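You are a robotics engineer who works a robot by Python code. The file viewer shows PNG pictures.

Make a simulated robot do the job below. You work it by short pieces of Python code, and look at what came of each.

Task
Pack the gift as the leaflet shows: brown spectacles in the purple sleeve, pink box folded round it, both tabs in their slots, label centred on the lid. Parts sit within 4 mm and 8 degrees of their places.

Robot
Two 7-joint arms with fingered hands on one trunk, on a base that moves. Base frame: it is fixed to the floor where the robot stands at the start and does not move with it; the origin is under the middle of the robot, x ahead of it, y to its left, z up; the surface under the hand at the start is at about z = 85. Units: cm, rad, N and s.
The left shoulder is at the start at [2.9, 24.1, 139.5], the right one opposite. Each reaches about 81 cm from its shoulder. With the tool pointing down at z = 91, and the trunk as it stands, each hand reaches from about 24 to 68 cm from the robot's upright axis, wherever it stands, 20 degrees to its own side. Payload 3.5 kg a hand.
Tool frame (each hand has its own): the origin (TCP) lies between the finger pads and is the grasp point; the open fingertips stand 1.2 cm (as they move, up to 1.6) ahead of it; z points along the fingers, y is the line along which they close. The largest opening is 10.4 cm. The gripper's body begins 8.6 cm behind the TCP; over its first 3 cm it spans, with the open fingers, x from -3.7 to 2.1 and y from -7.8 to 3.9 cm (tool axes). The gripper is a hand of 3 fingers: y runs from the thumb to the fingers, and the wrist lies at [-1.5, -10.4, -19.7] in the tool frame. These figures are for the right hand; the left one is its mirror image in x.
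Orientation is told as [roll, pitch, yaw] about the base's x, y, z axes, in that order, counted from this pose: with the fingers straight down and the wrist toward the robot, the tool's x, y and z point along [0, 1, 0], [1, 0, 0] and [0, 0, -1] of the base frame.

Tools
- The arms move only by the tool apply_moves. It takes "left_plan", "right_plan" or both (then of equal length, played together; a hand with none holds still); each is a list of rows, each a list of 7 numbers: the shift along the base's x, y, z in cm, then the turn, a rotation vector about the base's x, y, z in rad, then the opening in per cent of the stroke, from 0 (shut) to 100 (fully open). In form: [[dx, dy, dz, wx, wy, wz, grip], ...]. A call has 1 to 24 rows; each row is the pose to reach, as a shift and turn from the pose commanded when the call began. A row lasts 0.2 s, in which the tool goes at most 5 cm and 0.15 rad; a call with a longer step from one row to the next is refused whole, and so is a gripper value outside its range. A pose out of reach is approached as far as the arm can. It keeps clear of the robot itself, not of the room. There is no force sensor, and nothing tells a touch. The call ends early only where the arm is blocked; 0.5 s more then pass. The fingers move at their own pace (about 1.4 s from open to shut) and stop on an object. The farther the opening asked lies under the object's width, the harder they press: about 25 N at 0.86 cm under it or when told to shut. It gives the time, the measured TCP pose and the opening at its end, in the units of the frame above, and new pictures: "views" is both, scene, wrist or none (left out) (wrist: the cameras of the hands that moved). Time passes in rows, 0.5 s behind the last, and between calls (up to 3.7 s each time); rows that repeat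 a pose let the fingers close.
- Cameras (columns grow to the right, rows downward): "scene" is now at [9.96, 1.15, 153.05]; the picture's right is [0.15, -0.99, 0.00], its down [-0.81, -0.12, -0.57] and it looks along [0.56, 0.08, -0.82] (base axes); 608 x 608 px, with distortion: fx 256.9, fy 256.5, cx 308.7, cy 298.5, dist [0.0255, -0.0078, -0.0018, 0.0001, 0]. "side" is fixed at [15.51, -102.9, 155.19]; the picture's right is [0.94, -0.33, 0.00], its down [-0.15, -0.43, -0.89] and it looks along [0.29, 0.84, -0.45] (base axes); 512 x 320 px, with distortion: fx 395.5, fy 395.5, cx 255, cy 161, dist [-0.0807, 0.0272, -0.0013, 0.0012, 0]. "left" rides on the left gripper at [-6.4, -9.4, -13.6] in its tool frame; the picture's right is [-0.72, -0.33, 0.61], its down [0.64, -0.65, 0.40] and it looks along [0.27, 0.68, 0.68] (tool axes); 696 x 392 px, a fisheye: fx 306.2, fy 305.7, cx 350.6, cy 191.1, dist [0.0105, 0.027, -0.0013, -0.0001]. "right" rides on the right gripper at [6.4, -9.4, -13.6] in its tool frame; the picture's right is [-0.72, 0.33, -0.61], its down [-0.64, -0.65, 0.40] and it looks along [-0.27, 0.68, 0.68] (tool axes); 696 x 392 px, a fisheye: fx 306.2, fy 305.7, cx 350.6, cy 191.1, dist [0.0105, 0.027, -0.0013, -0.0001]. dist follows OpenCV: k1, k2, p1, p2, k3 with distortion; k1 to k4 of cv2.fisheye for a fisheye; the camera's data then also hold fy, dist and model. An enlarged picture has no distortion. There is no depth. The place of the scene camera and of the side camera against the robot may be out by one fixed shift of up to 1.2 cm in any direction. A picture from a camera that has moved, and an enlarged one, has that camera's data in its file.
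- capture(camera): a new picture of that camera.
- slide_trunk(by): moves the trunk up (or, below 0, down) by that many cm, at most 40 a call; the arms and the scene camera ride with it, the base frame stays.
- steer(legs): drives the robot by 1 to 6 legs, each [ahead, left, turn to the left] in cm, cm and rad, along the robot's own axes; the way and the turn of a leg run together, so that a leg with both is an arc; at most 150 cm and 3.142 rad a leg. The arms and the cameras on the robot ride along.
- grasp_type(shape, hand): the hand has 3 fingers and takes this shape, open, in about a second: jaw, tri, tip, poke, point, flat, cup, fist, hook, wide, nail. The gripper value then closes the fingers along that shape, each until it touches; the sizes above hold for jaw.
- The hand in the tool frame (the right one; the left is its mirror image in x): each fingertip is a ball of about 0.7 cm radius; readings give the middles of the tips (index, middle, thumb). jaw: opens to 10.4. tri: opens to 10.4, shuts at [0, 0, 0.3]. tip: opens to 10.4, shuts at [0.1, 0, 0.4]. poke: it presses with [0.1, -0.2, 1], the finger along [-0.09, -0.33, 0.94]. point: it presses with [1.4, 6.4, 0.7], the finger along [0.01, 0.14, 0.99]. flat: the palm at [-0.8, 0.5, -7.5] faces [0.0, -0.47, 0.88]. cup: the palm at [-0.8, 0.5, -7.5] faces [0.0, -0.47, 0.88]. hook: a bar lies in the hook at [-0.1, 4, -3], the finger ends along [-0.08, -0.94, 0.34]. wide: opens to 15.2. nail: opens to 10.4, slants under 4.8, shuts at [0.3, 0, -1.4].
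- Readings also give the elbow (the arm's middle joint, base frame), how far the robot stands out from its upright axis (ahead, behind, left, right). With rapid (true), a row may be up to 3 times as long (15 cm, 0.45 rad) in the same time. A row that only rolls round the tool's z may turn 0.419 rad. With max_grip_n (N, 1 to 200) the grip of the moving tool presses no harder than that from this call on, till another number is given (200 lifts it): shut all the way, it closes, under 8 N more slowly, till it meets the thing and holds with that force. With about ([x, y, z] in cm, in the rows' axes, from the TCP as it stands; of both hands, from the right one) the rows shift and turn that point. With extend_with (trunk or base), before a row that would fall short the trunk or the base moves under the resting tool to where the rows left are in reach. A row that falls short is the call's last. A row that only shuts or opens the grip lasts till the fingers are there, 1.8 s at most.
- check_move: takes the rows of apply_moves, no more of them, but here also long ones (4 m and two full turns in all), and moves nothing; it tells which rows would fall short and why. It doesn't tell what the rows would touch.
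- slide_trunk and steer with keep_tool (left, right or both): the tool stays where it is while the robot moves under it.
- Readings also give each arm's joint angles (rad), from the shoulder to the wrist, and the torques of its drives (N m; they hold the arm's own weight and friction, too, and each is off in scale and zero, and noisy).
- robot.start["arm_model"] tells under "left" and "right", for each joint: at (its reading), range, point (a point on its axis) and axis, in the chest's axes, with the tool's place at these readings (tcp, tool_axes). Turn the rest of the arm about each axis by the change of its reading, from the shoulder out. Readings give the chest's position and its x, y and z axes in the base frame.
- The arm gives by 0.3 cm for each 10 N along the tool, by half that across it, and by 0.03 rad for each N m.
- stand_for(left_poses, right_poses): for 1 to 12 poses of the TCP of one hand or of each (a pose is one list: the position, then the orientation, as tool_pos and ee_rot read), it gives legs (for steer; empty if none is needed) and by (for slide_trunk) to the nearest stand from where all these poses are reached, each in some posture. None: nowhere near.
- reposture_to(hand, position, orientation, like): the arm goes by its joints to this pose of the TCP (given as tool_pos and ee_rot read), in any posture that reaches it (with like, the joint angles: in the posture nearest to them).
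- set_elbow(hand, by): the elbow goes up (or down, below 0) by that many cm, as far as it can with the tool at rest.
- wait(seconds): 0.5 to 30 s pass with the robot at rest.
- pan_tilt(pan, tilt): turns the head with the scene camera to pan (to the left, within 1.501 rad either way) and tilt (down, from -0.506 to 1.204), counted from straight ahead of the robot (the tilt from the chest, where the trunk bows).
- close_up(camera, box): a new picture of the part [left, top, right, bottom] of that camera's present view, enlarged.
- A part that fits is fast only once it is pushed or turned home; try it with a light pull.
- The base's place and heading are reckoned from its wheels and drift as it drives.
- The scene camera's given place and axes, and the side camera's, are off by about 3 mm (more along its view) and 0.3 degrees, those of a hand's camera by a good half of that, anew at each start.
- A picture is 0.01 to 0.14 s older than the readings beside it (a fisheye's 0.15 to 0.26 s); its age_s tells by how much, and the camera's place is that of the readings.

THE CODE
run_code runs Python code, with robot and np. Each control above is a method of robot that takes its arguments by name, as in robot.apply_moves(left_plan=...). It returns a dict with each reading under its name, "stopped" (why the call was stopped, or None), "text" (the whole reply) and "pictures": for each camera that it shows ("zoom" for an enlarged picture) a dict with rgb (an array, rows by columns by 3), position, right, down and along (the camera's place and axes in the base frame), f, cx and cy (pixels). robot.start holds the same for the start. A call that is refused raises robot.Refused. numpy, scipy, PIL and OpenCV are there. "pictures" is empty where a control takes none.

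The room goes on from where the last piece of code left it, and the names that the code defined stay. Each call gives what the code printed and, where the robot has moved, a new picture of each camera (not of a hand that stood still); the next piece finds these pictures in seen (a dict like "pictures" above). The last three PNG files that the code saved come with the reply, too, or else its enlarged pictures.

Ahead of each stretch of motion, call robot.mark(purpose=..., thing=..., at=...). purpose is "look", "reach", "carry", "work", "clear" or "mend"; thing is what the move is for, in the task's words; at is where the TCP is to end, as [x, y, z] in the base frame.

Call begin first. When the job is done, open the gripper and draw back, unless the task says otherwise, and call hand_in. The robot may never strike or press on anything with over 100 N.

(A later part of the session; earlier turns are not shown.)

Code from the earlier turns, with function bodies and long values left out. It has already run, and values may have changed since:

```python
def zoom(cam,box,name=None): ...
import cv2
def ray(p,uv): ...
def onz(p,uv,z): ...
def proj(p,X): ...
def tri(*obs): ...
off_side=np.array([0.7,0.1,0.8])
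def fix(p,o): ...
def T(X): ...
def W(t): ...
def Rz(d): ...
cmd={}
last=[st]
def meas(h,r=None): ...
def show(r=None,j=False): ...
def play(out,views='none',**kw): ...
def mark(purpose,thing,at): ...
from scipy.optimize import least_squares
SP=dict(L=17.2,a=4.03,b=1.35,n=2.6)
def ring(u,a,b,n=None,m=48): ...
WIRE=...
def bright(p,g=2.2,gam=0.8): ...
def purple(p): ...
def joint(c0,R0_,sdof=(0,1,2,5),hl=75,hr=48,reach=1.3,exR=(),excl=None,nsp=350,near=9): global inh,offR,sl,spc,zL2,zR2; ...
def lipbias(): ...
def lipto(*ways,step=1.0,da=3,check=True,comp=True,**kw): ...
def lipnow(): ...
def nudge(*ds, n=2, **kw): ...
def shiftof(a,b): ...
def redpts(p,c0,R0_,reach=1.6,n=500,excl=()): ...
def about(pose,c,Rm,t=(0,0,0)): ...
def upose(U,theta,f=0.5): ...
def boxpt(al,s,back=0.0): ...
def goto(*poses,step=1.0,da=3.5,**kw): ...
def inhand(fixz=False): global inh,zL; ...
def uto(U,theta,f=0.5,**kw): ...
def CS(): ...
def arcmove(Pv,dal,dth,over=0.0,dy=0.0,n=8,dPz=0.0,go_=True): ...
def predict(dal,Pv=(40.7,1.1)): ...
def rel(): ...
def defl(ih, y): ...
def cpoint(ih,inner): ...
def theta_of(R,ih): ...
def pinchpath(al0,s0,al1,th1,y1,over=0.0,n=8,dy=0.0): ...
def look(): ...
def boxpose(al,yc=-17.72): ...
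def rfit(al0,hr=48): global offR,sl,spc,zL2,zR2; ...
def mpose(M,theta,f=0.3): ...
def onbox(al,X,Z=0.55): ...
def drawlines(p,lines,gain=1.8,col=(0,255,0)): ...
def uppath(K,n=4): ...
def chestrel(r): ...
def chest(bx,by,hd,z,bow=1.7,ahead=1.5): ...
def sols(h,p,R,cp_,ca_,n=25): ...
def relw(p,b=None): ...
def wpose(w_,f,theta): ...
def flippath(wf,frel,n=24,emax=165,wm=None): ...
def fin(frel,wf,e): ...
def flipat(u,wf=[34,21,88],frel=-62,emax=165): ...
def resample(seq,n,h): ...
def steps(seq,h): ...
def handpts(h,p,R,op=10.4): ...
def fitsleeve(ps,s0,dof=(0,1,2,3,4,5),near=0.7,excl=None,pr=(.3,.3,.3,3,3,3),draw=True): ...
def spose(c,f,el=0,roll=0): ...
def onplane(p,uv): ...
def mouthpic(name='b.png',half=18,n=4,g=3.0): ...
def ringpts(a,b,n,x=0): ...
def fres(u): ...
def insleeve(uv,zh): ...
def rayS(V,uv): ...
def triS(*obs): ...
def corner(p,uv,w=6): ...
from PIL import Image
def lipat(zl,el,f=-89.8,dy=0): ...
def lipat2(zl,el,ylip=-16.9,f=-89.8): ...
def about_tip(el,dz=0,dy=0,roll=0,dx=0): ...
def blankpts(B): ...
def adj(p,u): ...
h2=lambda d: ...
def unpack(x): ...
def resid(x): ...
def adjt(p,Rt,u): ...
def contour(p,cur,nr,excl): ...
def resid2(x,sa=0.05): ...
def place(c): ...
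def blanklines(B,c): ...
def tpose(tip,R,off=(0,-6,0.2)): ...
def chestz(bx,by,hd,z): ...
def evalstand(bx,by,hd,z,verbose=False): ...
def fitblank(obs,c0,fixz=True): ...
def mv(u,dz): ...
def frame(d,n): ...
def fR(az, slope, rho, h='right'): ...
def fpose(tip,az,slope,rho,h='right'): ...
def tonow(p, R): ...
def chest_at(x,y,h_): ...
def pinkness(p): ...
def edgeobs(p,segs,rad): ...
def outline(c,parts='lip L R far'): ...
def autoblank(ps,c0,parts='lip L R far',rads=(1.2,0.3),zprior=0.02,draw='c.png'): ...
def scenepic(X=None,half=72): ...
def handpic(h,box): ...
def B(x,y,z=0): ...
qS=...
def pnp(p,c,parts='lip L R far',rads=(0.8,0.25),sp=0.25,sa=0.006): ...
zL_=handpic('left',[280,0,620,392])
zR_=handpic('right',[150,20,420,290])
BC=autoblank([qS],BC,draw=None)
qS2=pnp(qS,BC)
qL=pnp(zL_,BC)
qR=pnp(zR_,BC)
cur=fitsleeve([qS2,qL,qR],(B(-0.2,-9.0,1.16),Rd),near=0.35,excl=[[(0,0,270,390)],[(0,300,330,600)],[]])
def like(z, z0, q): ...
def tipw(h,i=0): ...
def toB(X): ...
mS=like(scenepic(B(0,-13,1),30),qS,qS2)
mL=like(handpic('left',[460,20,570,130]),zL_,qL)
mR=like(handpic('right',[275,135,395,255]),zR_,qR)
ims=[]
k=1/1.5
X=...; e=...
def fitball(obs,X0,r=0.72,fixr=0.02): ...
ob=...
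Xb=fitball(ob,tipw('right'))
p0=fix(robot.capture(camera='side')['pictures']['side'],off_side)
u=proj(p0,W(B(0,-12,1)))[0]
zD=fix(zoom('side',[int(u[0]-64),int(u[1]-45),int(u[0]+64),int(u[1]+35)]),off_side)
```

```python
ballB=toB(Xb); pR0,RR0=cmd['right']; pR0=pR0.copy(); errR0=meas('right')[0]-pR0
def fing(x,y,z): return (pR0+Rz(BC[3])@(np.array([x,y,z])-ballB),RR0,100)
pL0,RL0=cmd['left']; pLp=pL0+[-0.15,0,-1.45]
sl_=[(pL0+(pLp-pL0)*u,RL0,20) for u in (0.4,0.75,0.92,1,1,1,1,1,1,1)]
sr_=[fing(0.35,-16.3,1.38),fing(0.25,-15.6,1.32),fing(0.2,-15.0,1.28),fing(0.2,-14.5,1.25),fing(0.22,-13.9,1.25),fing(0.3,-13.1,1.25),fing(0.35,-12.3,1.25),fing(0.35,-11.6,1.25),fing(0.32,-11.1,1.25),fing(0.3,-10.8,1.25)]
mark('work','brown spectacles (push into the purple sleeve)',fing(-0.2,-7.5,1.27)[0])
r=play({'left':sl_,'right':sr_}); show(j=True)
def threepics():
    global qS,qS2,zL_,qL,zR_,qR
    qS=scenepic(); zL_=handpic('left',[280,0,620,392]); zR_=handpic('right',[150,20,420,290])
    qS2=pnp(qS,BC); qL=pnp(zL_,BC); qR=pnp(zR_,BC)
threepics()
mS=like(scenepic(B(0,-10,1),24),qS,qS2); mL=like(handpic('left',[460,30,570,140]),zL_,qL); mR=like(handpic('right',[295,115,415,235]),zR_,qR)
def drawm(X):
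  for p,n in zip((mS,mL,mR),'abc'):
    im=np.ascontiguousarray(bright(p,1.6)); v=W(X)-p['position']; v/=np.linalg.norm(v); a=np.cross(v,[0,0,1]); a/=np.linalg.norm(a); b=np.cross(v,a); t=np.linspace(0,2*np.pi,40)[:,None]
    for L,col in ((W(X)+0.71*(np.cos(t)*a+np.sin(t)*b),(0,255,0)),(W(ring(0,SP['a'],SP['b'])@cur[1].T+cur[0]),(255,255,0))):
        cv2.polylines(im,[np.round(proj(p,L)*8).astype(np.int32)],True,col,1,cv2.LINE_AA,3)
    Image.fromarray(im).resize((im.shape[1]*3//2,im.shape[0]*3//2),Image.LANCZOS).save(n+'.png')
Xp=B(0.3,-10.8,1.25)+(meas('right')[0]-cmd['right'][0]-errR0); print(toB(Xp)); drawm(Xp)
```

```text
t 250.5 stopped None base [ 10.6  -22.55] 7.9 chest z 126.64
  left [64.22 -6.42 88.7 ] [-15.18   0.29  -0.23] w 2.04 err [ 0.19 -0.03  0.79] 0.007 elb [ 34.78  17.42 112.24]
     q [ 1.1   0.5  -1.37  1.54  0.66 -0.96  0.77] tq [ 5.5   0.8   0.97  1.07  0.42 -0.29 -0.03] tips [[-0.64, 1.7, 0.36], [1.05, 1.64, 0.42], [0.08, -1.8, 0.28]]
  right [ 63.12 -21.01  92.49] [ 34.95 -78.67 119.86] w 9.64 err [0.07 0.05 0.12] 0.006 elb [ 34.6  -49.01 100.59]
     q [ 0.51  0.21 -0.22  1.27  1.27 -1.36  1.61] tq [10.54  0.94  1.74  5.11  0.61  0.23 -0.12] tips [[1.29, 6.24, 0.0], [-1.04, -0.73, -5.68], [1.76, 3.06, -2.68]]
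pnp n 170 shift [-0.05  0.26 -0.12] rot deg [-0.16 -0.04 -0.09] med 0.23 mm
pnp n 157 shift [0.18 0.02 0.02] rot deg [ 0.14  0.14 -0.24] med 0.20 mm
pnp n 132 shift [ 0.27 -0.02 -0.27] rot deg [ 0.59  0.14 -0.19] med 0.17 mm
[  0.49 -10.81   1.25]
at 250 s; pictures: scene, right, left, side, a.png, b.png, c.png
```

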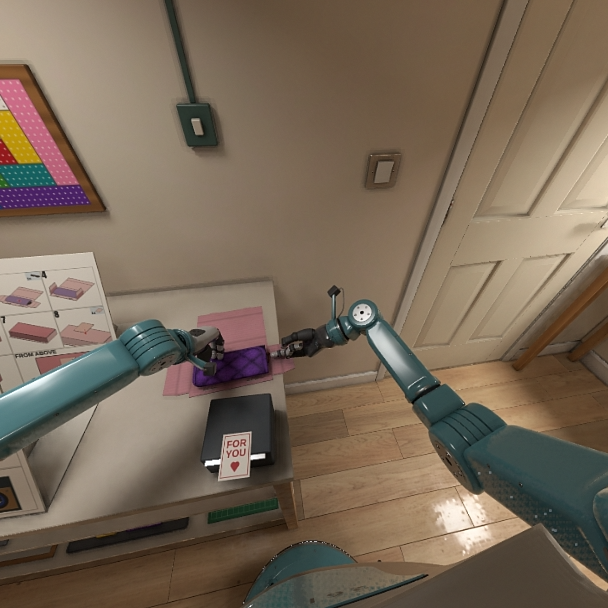

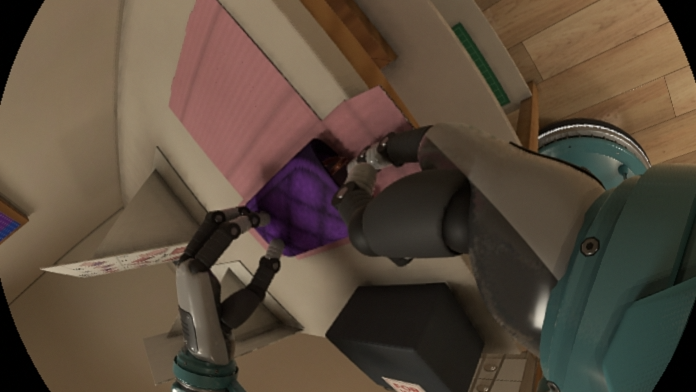

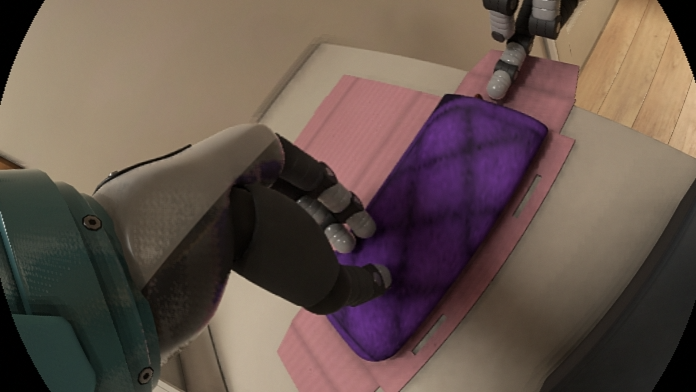

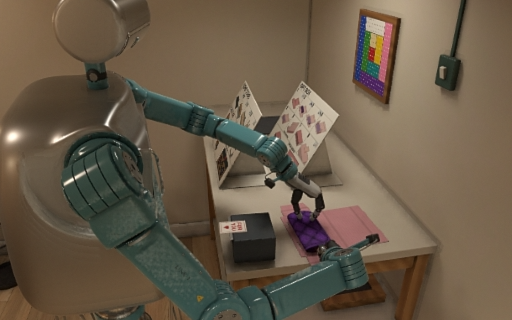

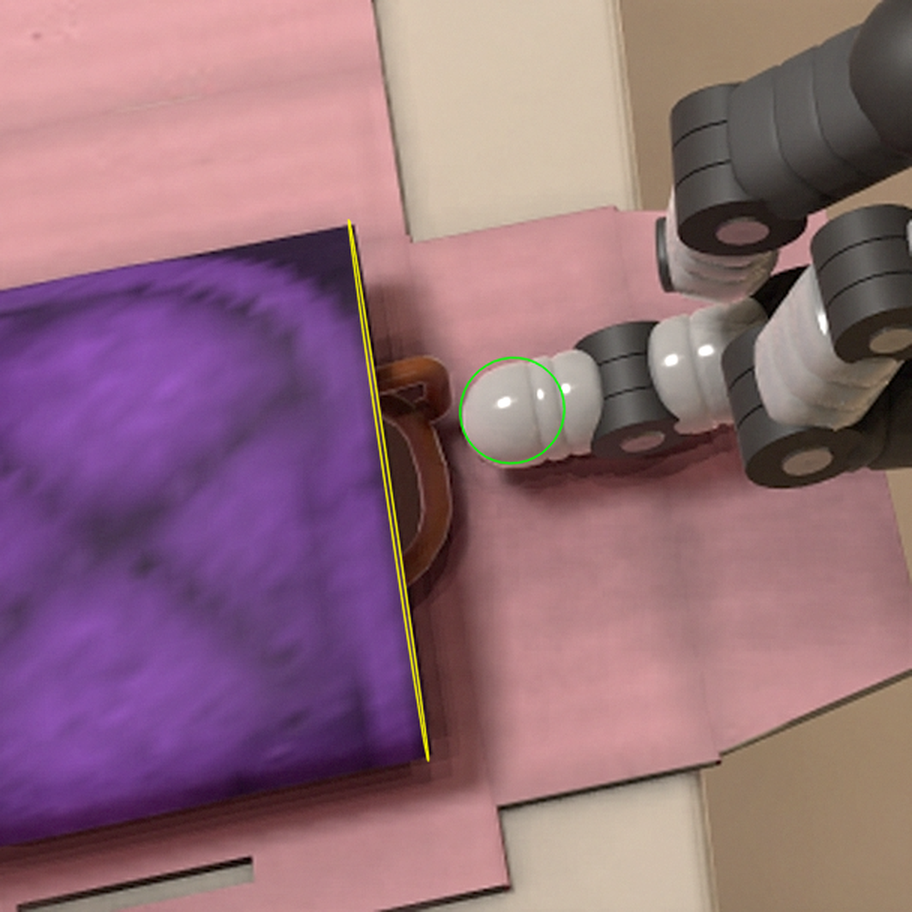

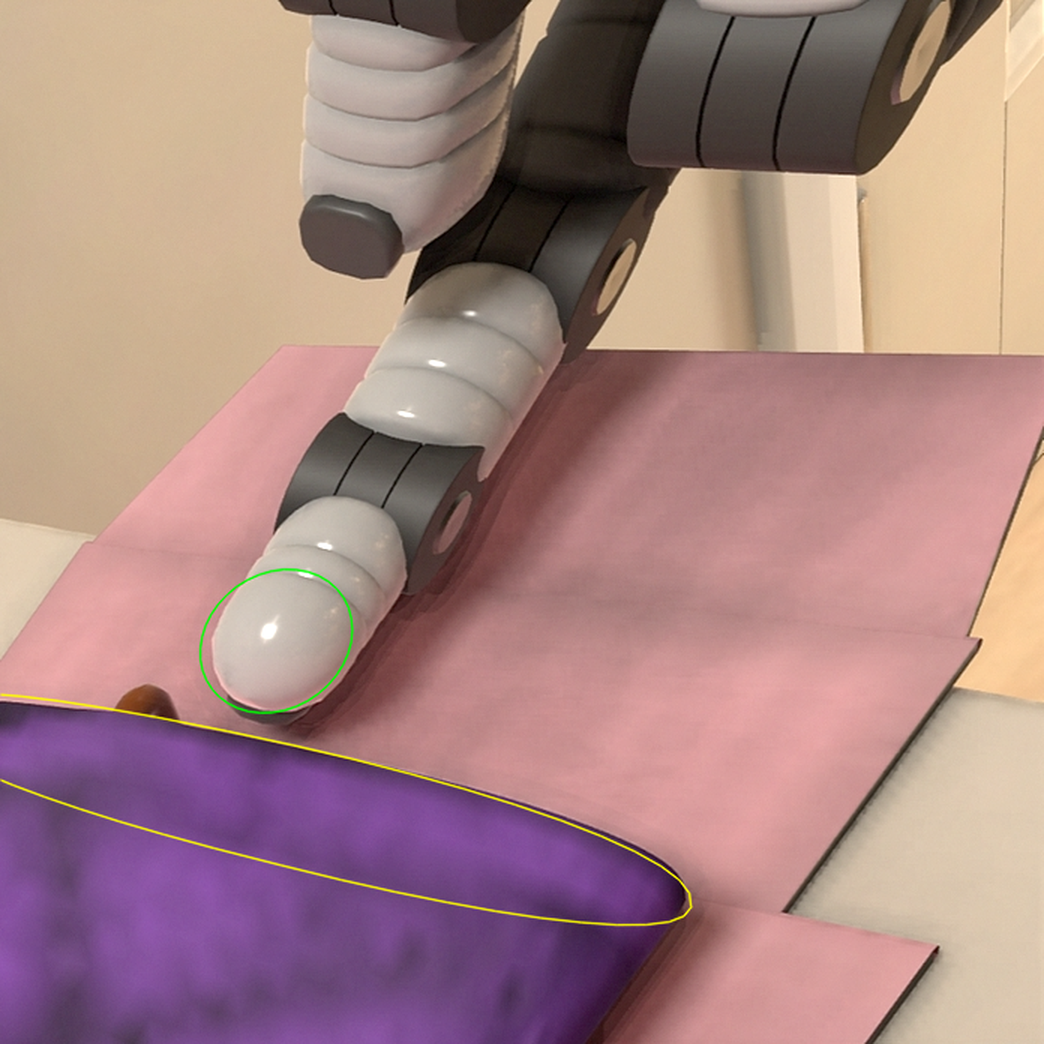

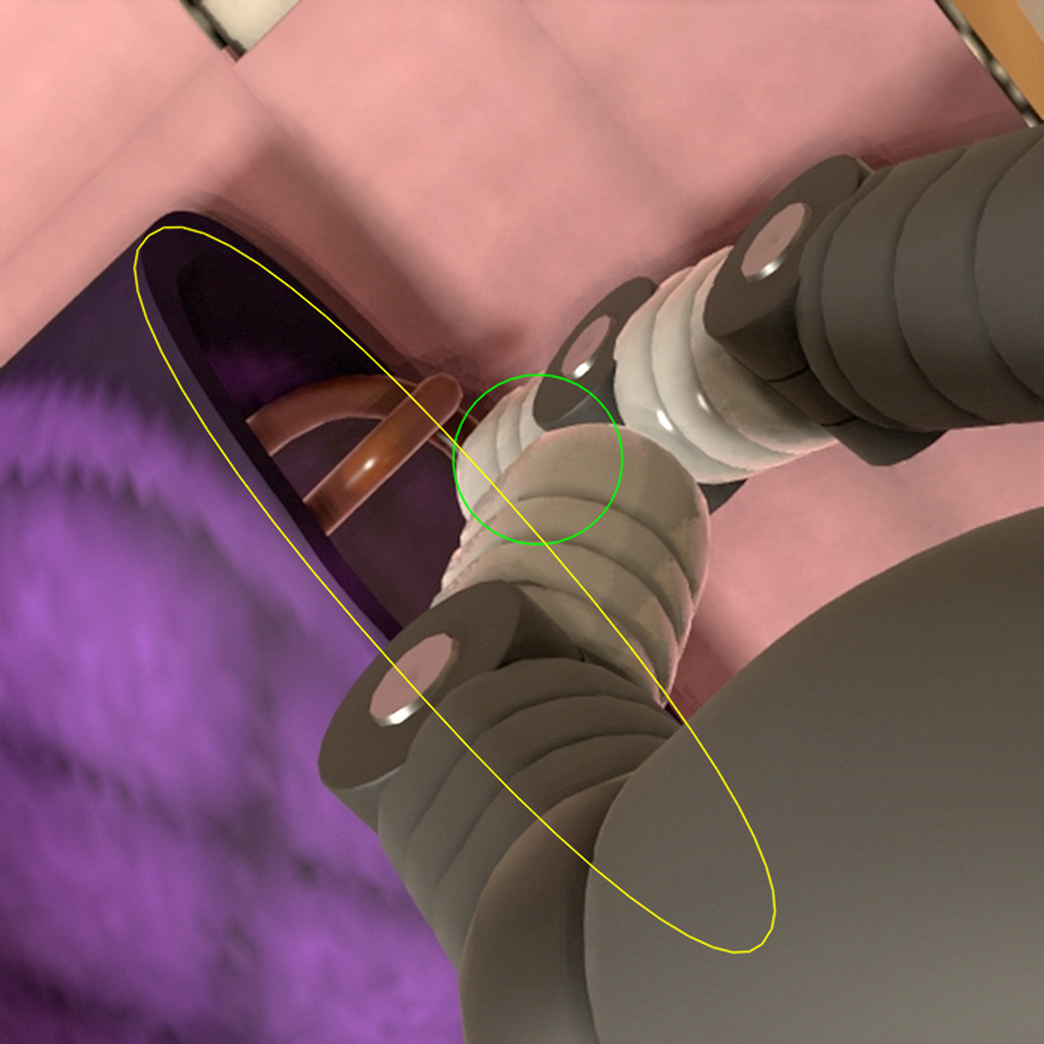

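```python
X,e=tri((mS,np.array([432,372])*k),(mR,np.array([441,395])*k),(mL,np.array([146,706])*k)); print('hinge',toB(T(X)),e)
ob=[(mS,np.array([(461,415),(472,381),(497,363),(474,449),(500,465)])*k),(mL,np.array([(213,650),(222,615),(222,688),(330,692),(350,662)])*k),(mR,np.array([(456,460),(462,432),(478,412),(458,490)])*k)]
Xb=fitball(ob,Xp)
cur2=fitsleeve([qS2,qL,qR,mS,mL,mR],cur,near=0.3,excl=[[(0,0,270,390)],[(0,300,330,600)],[],[],[],[(210,250,696,696),(125,140,330,420)]],draw=False)
print('mouth',toB(cur2[0]),'centre',toB(cur2[0]+cur2[1]@[-8.95,0,0]))
z=like(handpic('right',[300,125,370,195]),zR_,qR); im=np.ascontiguousarray(np.clip(255*(z['rgb']/255*3)**0.6,0,255).astype(np.uint8))
for L,col in ((ring(0,SP['a'],SP['b']),(255,255,0)),(ring(0,3.775,0.885),(0,255,0))):
    cv2.polylines(im,[np.round(proj(z,W(L@cur2[1].T+cur2[0]))*8).astype(np.int32)],True,col,1,cv2.LINE_AA,3)
Image.fromarray(im).resize((1044,1044),Image.LANCZOS).save('c.png')
```

```text
hinge [ 1.47 -9.94  0.98] [0.14 0.18 0.08]
ball [  0.39 -10.83   1.29] r 0.71 [-0.    0.01  0.01 -0.01 -0.01 -0.06 -0.05 -0.01  0.03 -0.02  0.02  0.04  0.02  0.02 -0.01]
sleeve centre [64.31 -9.47 86.14] mouth [ 64.94 -18.4   86.11] yaw -85.9 elev -0.2 roll 1.6 res 0.37 mm [129, 69, 81, 191, 112, 25]
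mouth [-0.19 -9.06  1.15] centre [-0.26 -0.11  1.18]
at 250 s; pictures: c.png
```

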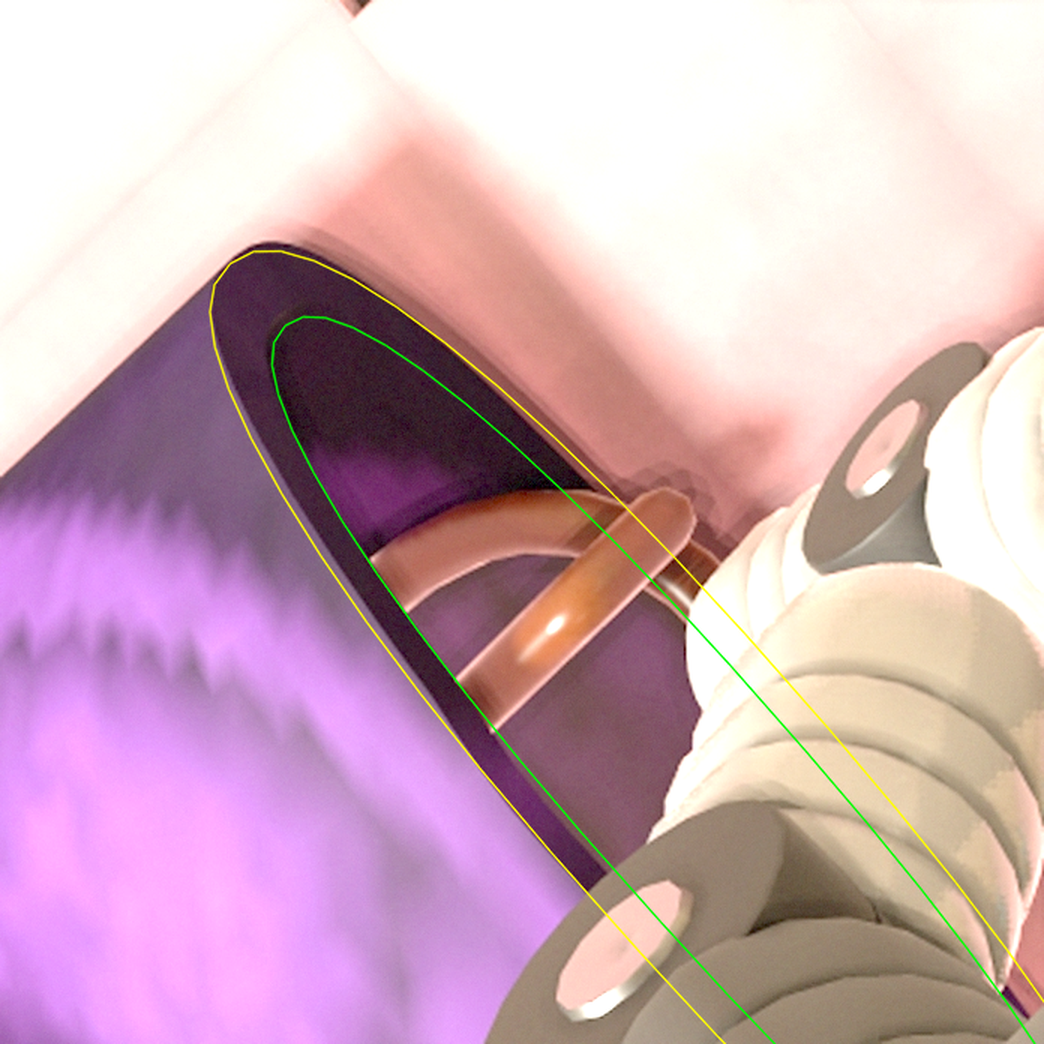

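```python
cur=cur2; ballB=toB(Xb); pR0=cmd['right'][0].copy(); errR0=meas('right')[0]-pR0
pLp=pLp+[0,0,0.3]
sr_=[fing(0.39,-10.5,1.2),fing(0.39,-10.0,1.17),fing(0.36,-9.5,1.17),fing(0.28,-9.0,1.17),fing(0.18,-8.5,1.17),fing(0.1,-8.1,1.17),fing(0.05,-7.8,1.17),fing(0.03,-7.62,1.17)]
r=play({'left':[(pLp,RL0,20)]*len(sr_),'right':sr_}); show(j=True)
threepics()
mS=like(scenepic(B(0,-10,1),24),qS,qS2); mL=like(handpic('left',[460,30,570,140]),zL_,qL); mR=like(handpic('right',[305,100,425,220]),zR_,qR)
Xp=B(0.03,-7.62,1.17)+(meas('right')[0]-cmd['right'][0]-errR0); print(toB(Xp)); drawm(Xp)
cur2=fitsleeve([qS2,qL,mS],cur,near=0.3,excl=[[(0,0,270,390)],[(0,300,330,600)],[]],draw=False)
print('mouth',toB(cur2[0]),'centre',toB(cur2[0]+cur2[1]@[-8.95,0,0]))
```

```text
t 252.6 stopped None base [ 10.6  -22.55] 7.9 chest z 126.63
  left [64.12 -6.44 88.89] [-15.12   0.17  -0.23] w 1.86 err [ 0.09 -0.05  0.68] 0.005 elb [ 34.78  17.42 112.24]
     q [ 1.1   0.5  -1.37  1.54  0.66 -0.97  0.77] tq [ 8.5   0.96  2.37  0.87  0.21 -0.45 -0.14] tips [[-0.64, 1.7, 0.36], [1.05, 1.64, 0.42], [0.08, -1.84, 0.46]]
  right [ 62.45 -17.83  92.39] [ 34.95 -78.55 119.86] w 9.64 err [-0.05  0.05  0.13] 0.004 elb [ 35.41 -49.22 101.26]
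     q [ 0.54  0.23 -0.38  1.29  1.33 -1.23  1.67] tq [10.26  0.86  2.48  4.67  0.58  0.26 -0.14] tips [[1.29, 6.24, 0.0], [-1.04, -0.73, -5.68], [1.76, 3.06, -2.68]]
pnp n 158 shift [-0.    0.13 -0.12] rot deg [-0.07 -0.01 -0.05] med 0.23 mm
pnp n 142 shift [ 0.2   0.14 -0.04] rot deg [ 0.04  0.13 -0.3 ] med 0.19 mm
pnp n 110 shift [ 0.32 -0.08 -0.13] rot deg [ 0.44  0.02 -0.24] med 0.17 mm
[-0.08 -7.61  1.19]
sleeve centre [64.23 -9.52 86.24] mouth [ 64.95 -18.44  86.04] yaw -85.4 elev -1.3 roll 1.7 res 0.33 mm [130, 70, 177]
mouth [-0.18 -9.1   1.08] centre [-0.34 -0.16  1.28]
at 253 s; pictures: scene, right, side, a.png, b.png, c.png
```

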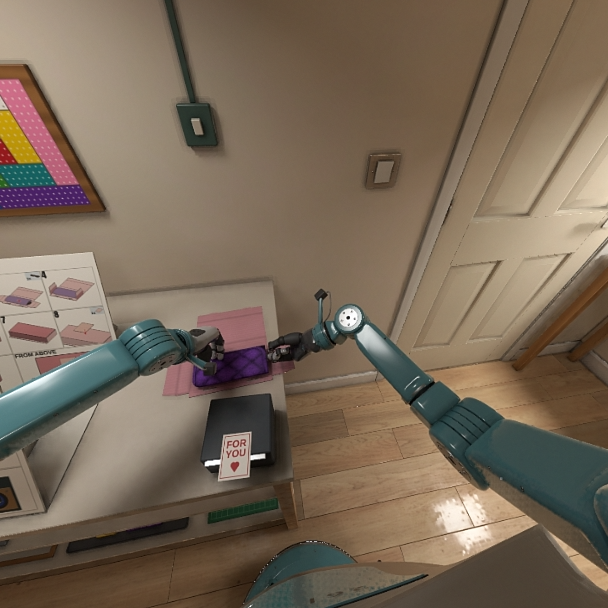

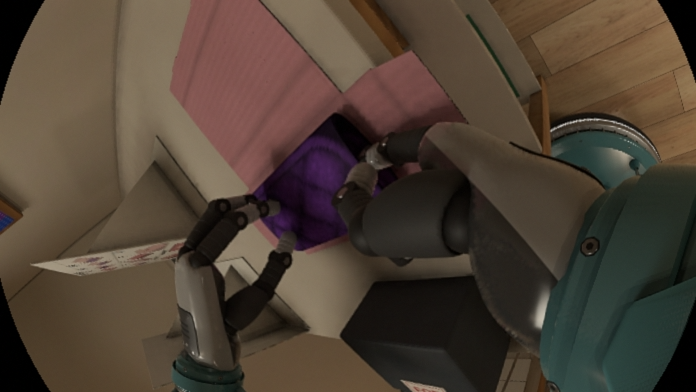

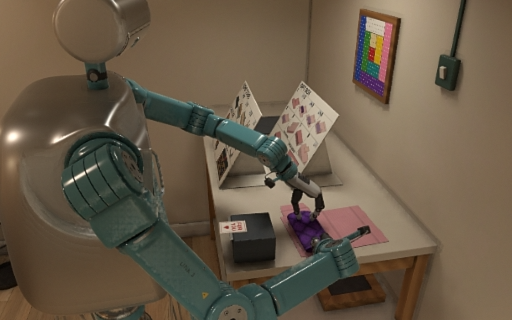

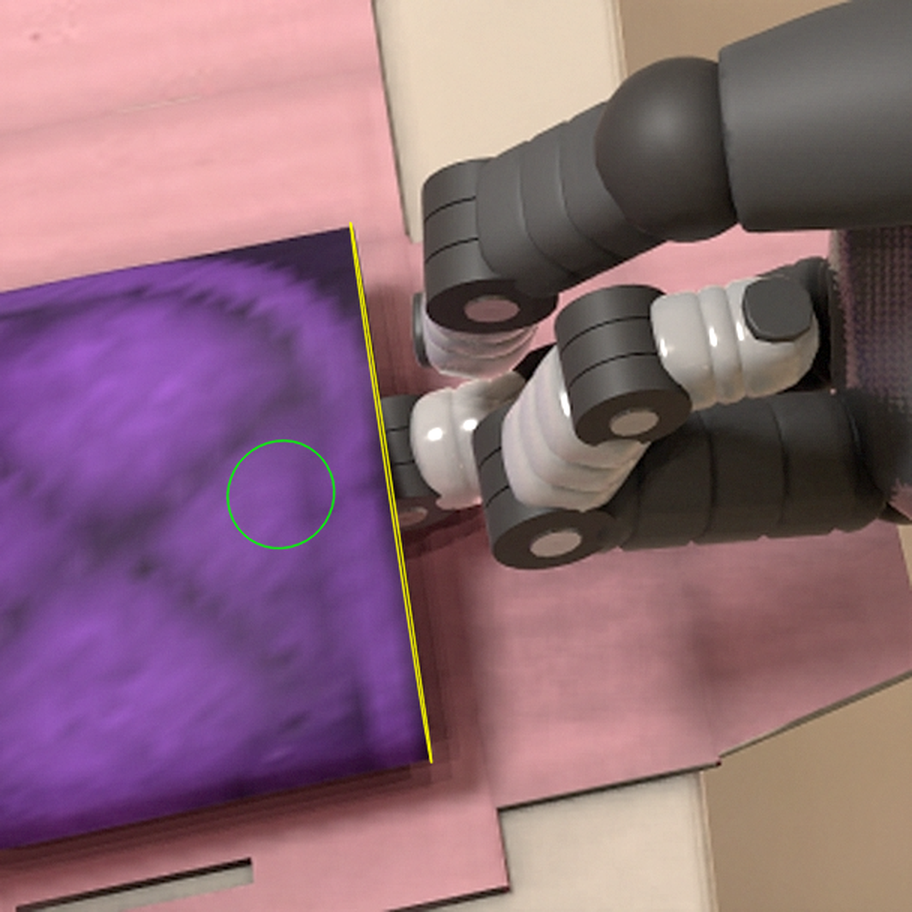

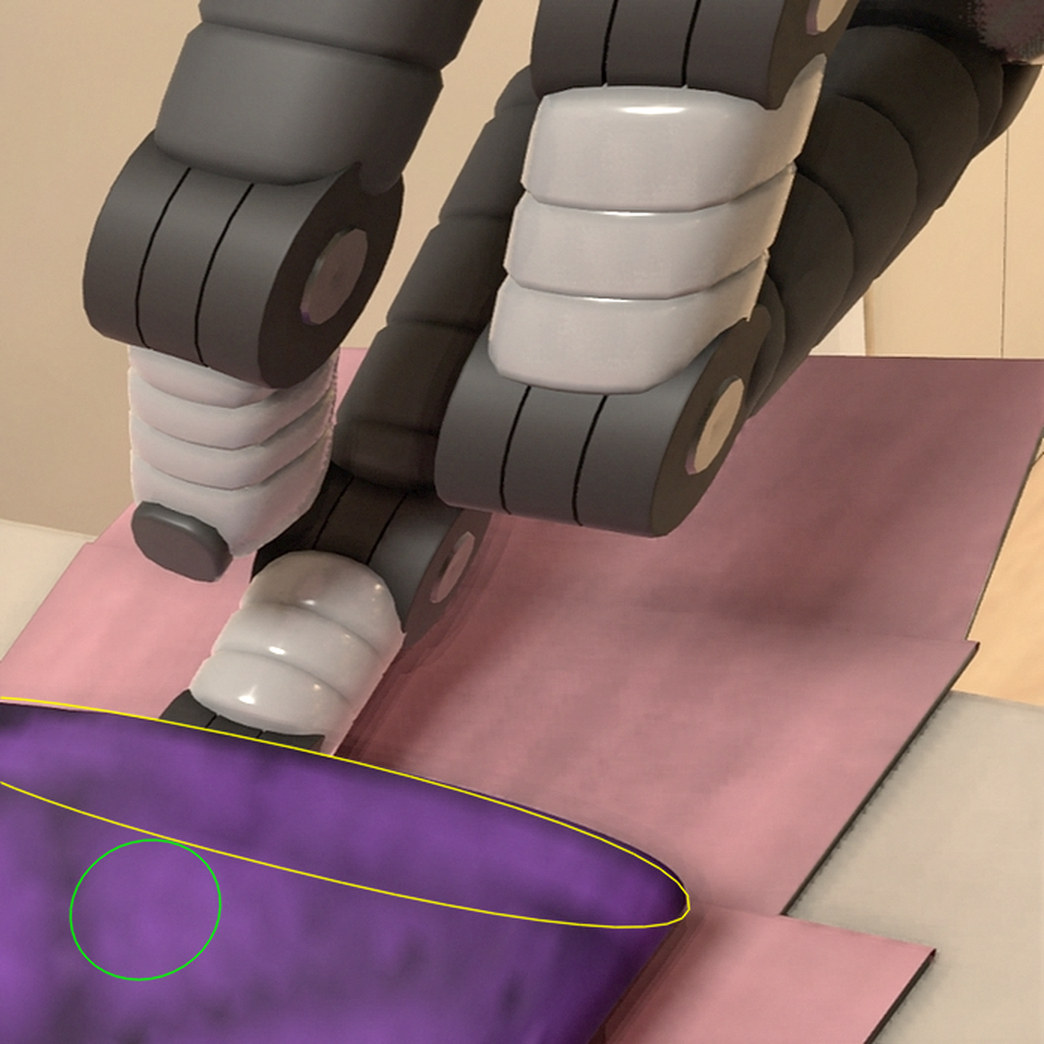

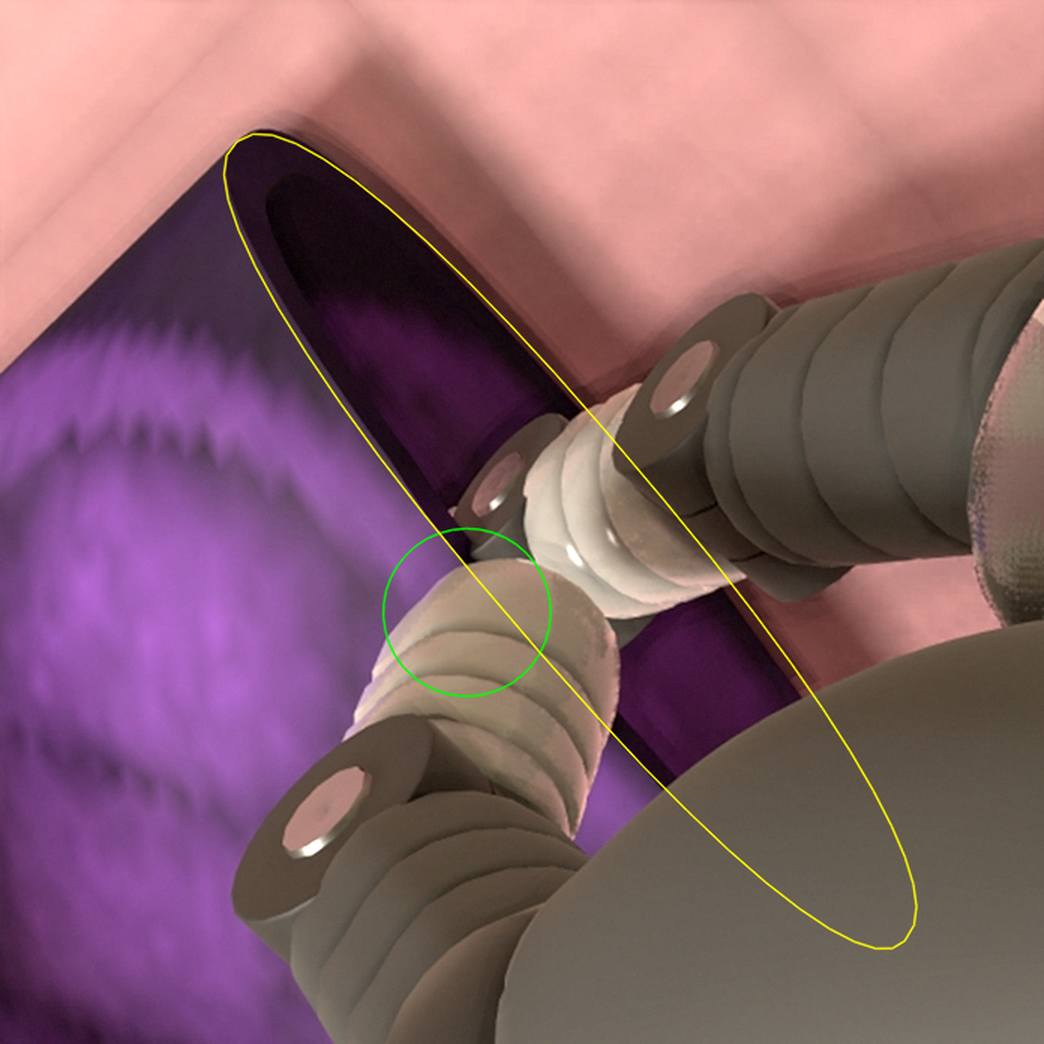

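```python
sr_=[fing(0.03,-8.2,1.17),fing(0.03,-9.4,1.17),fing(0.03,-11.5,1.25),fing(0.05,-14,1.3),fing(0.05,-16,1.2),fing(0.05,-17,0.5),fing(0.05,-17.0,-0.7),fing(0.05,-16.2,-1.35),fing(0.05,-15.1,-1.4),fing(0.05,-14.5,-1.35)]
mark('reach','right side wall of the pink box',sr_[-1][0])
r=play({'right':sr_}); show(j=True)
threepics()
z=like(handpic('right',[275,140,375,240]),zR_,qR); Z=[zoom('right',[275,140,375,240])['rgb'].astype(float) for _ in range(3)]; z['rgb']=np.mean(Z,0)
Image.fromarray(np.clip(255*(z['rgb']/255*3)**0.6,0,255).astype(np.uint8)).resize((1044,1044),Image.LANCZOS).save('a.png'); zin=z
p0=fix(robot.capture(camera='side')['pictures']['side'],off_side); u=proj(p0,W(B(0,-9,1)))[0]; bx_=[int(u[0]-32),int(u[1]-20),int(u[0]+32),int(u[1]+20)]
Z=[zoom('side',bx_) for _ in range(4)]; zD=fix(Z[0],off_side); zD['rgb']=np.mean([z_['rgb'].astype(float) for z_ in Z],0)
Image.fromarray(np.clip(255*(zD['rgb']/255*2.5)**0.6,0,255).astype(np.uint8)).resize((1280,800),Image.LANCZOS).save('b.png')
```

```text
t 255.1 stopped None base [ 10.6  -22.55] 7.9 chest z 126.63
  left [64.07 -6.47 88.87] [-15.12   0.06  -0.34] w 1.85 err [ 0.04 -0.07  0.66] 0.006 elb [ 34.98  17.47 112.52]
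     q [ 1.1   0.5  -1.37  1.54  0.66 -0.97  0.77] tq [ 9.03  1.19  2.5   0.27 -0.15 -0.28 -0.17] tips [[-0.58, 1.8, 0.37], [1.05, 1.64, 0.42], [-0.02, -1.77, 0.42]]
  right [ 62.82 -24.68  89.74] [ 34.84 -78.55 119.86] w 9.64 err [-0.13  0.07  0.  ] 0.004 elb [ 34.62 -52.01 101.42]
     q [ 0.51  0.32 -0.29  1.2   1.43 -1.3   1.5 ] tq [10.59  2.03  2.35  4.92  0.6   0.2  -0.07] tips [[1.29, 6.24, 0.0], [-1.04, -0.73, -5.68], [1.76, 3.06, -2.68]]
pnp n 179 shift [-0.05  0.31 -0.14] rot deg [-0.19 -0.05 -0.1 ] med 0.25 mm
pnp n 163 shift [ 0.15  0.23 -0.02] rot deg [ 0.19  0.05 -0.14] med 0.21 mm
pnp n 153 shift [ 0.38 -0.17 -0.1 ] rot deg [ 0.44  0.11 -0.24] med 0.14 mm
at 255 s; pictures: scene, right, side, a.png, b.png
```

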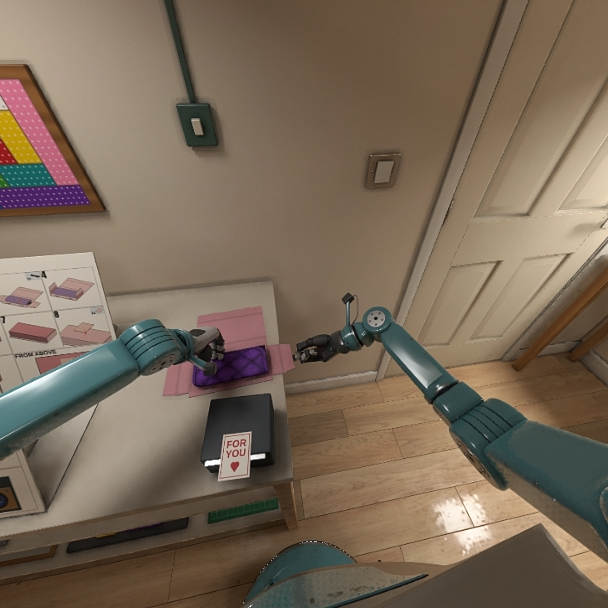

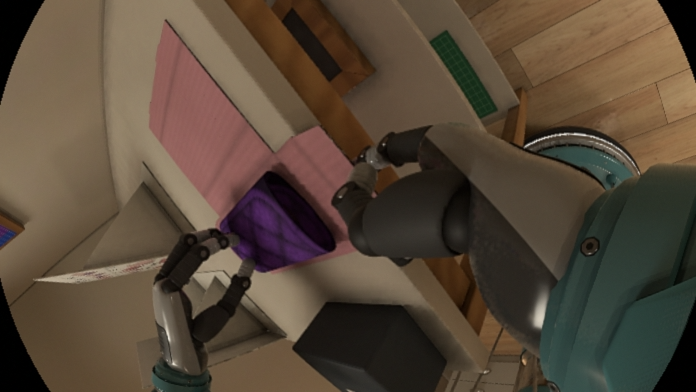

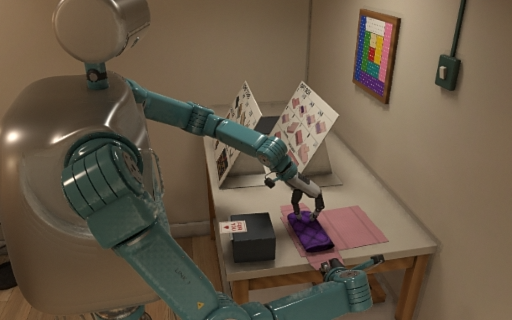

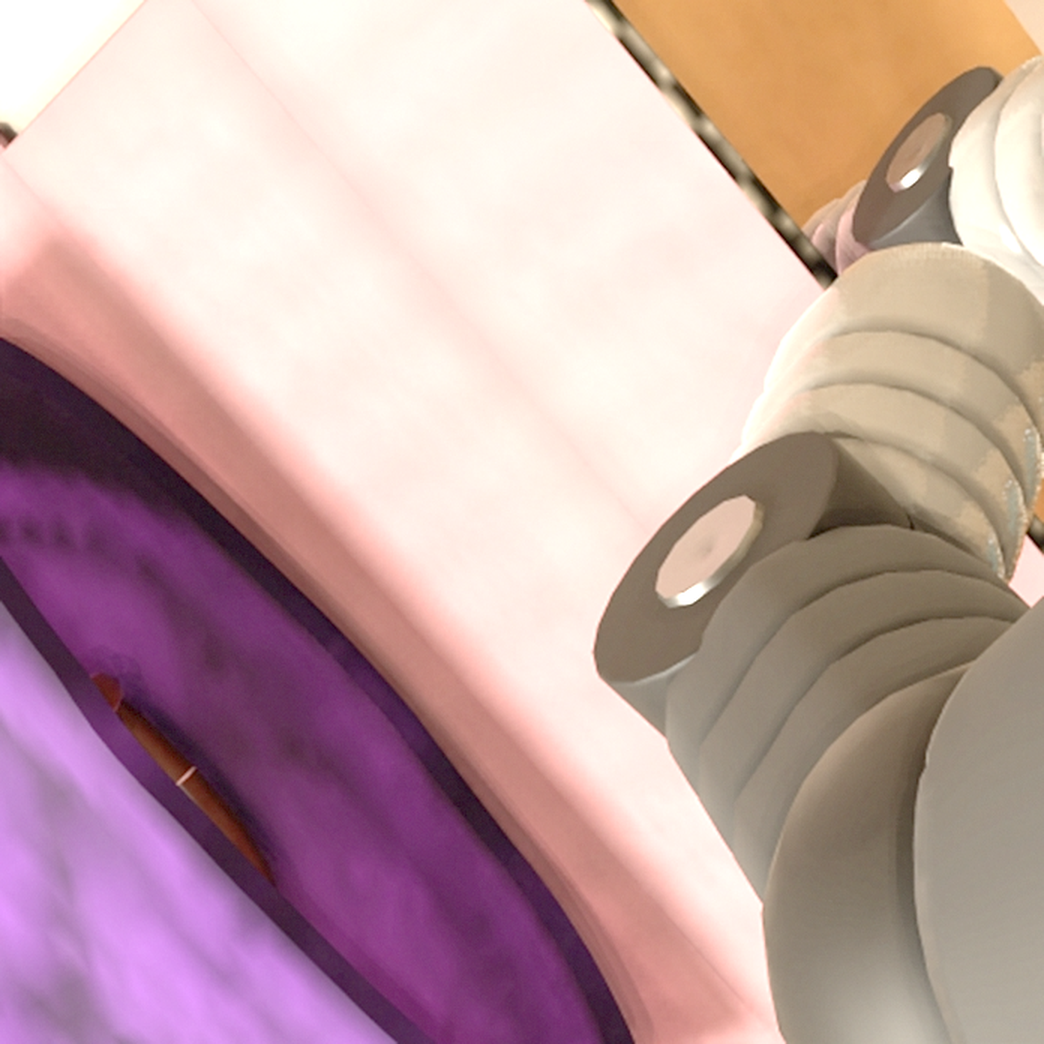

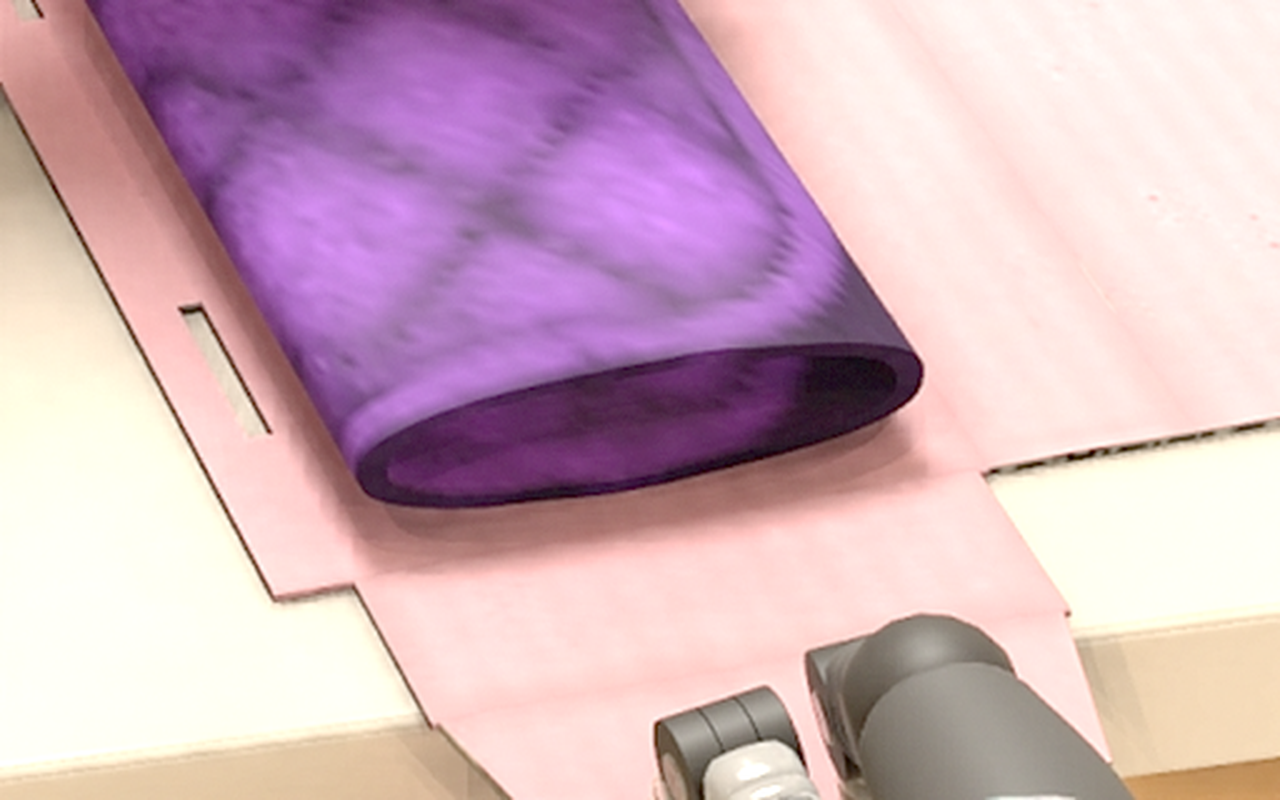

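```python
for n,u in (('seam',(187,776)),('hinge foot',(105,690))): print(n,toB(T(onz(zin,np.array(u)*k,BC[2]+0.55))))
def arcR(phi,r=4.55,x=0.05):
    a=np.radians(phi); return fing(x,-9.72-r*np.cos(a)-0.89*np.sin(a),r*np.sin(a)-0.89*np.cos(a))
sr_=[arcR(a) for a in (0,7,17,29,42,55,68,80,90,98,103)]
mark('work','right side wall of the pink box (fold up)',sr_[-1][0])
r=play({'right':sr_}); show(j=True)
def views(name='a.png',X=None):
    global vS,vL,vR,vD
    X=B(0,-9,2) if X is None else X
    vS=scenepic(X,34); vL=handpic('left',[400,0,620,200]); vR=handpic('right',[240,70,440,270])
    p0=fix(robot.capture(camera='side')['pictures']['side'],off_side); u=proj(p0,W(X))[0]; vD=fix(zoom('side',[int(u[0]-40),int(u[1]-25),int(u[0]+40),int(u[1]+25)]),off_side)
    f=lambda p:np.array(Image.fromarray(bright(p,1.5)).resize((int(p['rgb'].shape[1]*696/p['rgb'].shape[0]),696),Image.LANCZOS))
    Image.fromarray(np.hstack([f(vS),f(vL)])).save('a.png'); Image.fromarray(np.hstack([f(vR),f(vD)])).save('b.png')
views()
```

```text
seam [-0.09 -6.46  0.55]
hinge foot [ 0.92 -6.41  0.55]
t 258.5 stopped None base [ 10.6  -22.55] 7.9 chest z 126.63
  left [64.14 -6.32 88.88] [-15.12   0.17  -0.23] w 2.18 err [0.11 0.07 0.67] 0.005 elb [ 35.07  17.25 112.49]
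     q [ 1.1   0.5  -1.37  1.54  0.66 -0.97  0.77] tq [ 8.79  1.67  3.01  0.92 -0.1  -0.07 -0.08] tips [[-0.58, 1.8, 0.37], [1.05, 1.64, 0.42], [0.02, -1.79, 0.29]]
  right [ 62.51 -19.71  95.75] [ 34.44 -78.61 119.35] w 9.64 err [-0.12  0.11  0.03] 0.005 elb [ 35.59 -50.62 101.36]
     q [ 0.54  0.28 -0.34  1.4   1.34 -1.3   1.76] tq [10.52  0.56  2.25  4.63  0.52  0.27 -0.1 ] tips [[1.32, 6.2, -0.04], [-1.04, -0.73, -5.68], [1.76, 3.06, -2.68]]
at 259 s; pictures: scene, right, left, side, a.png, b.png
```

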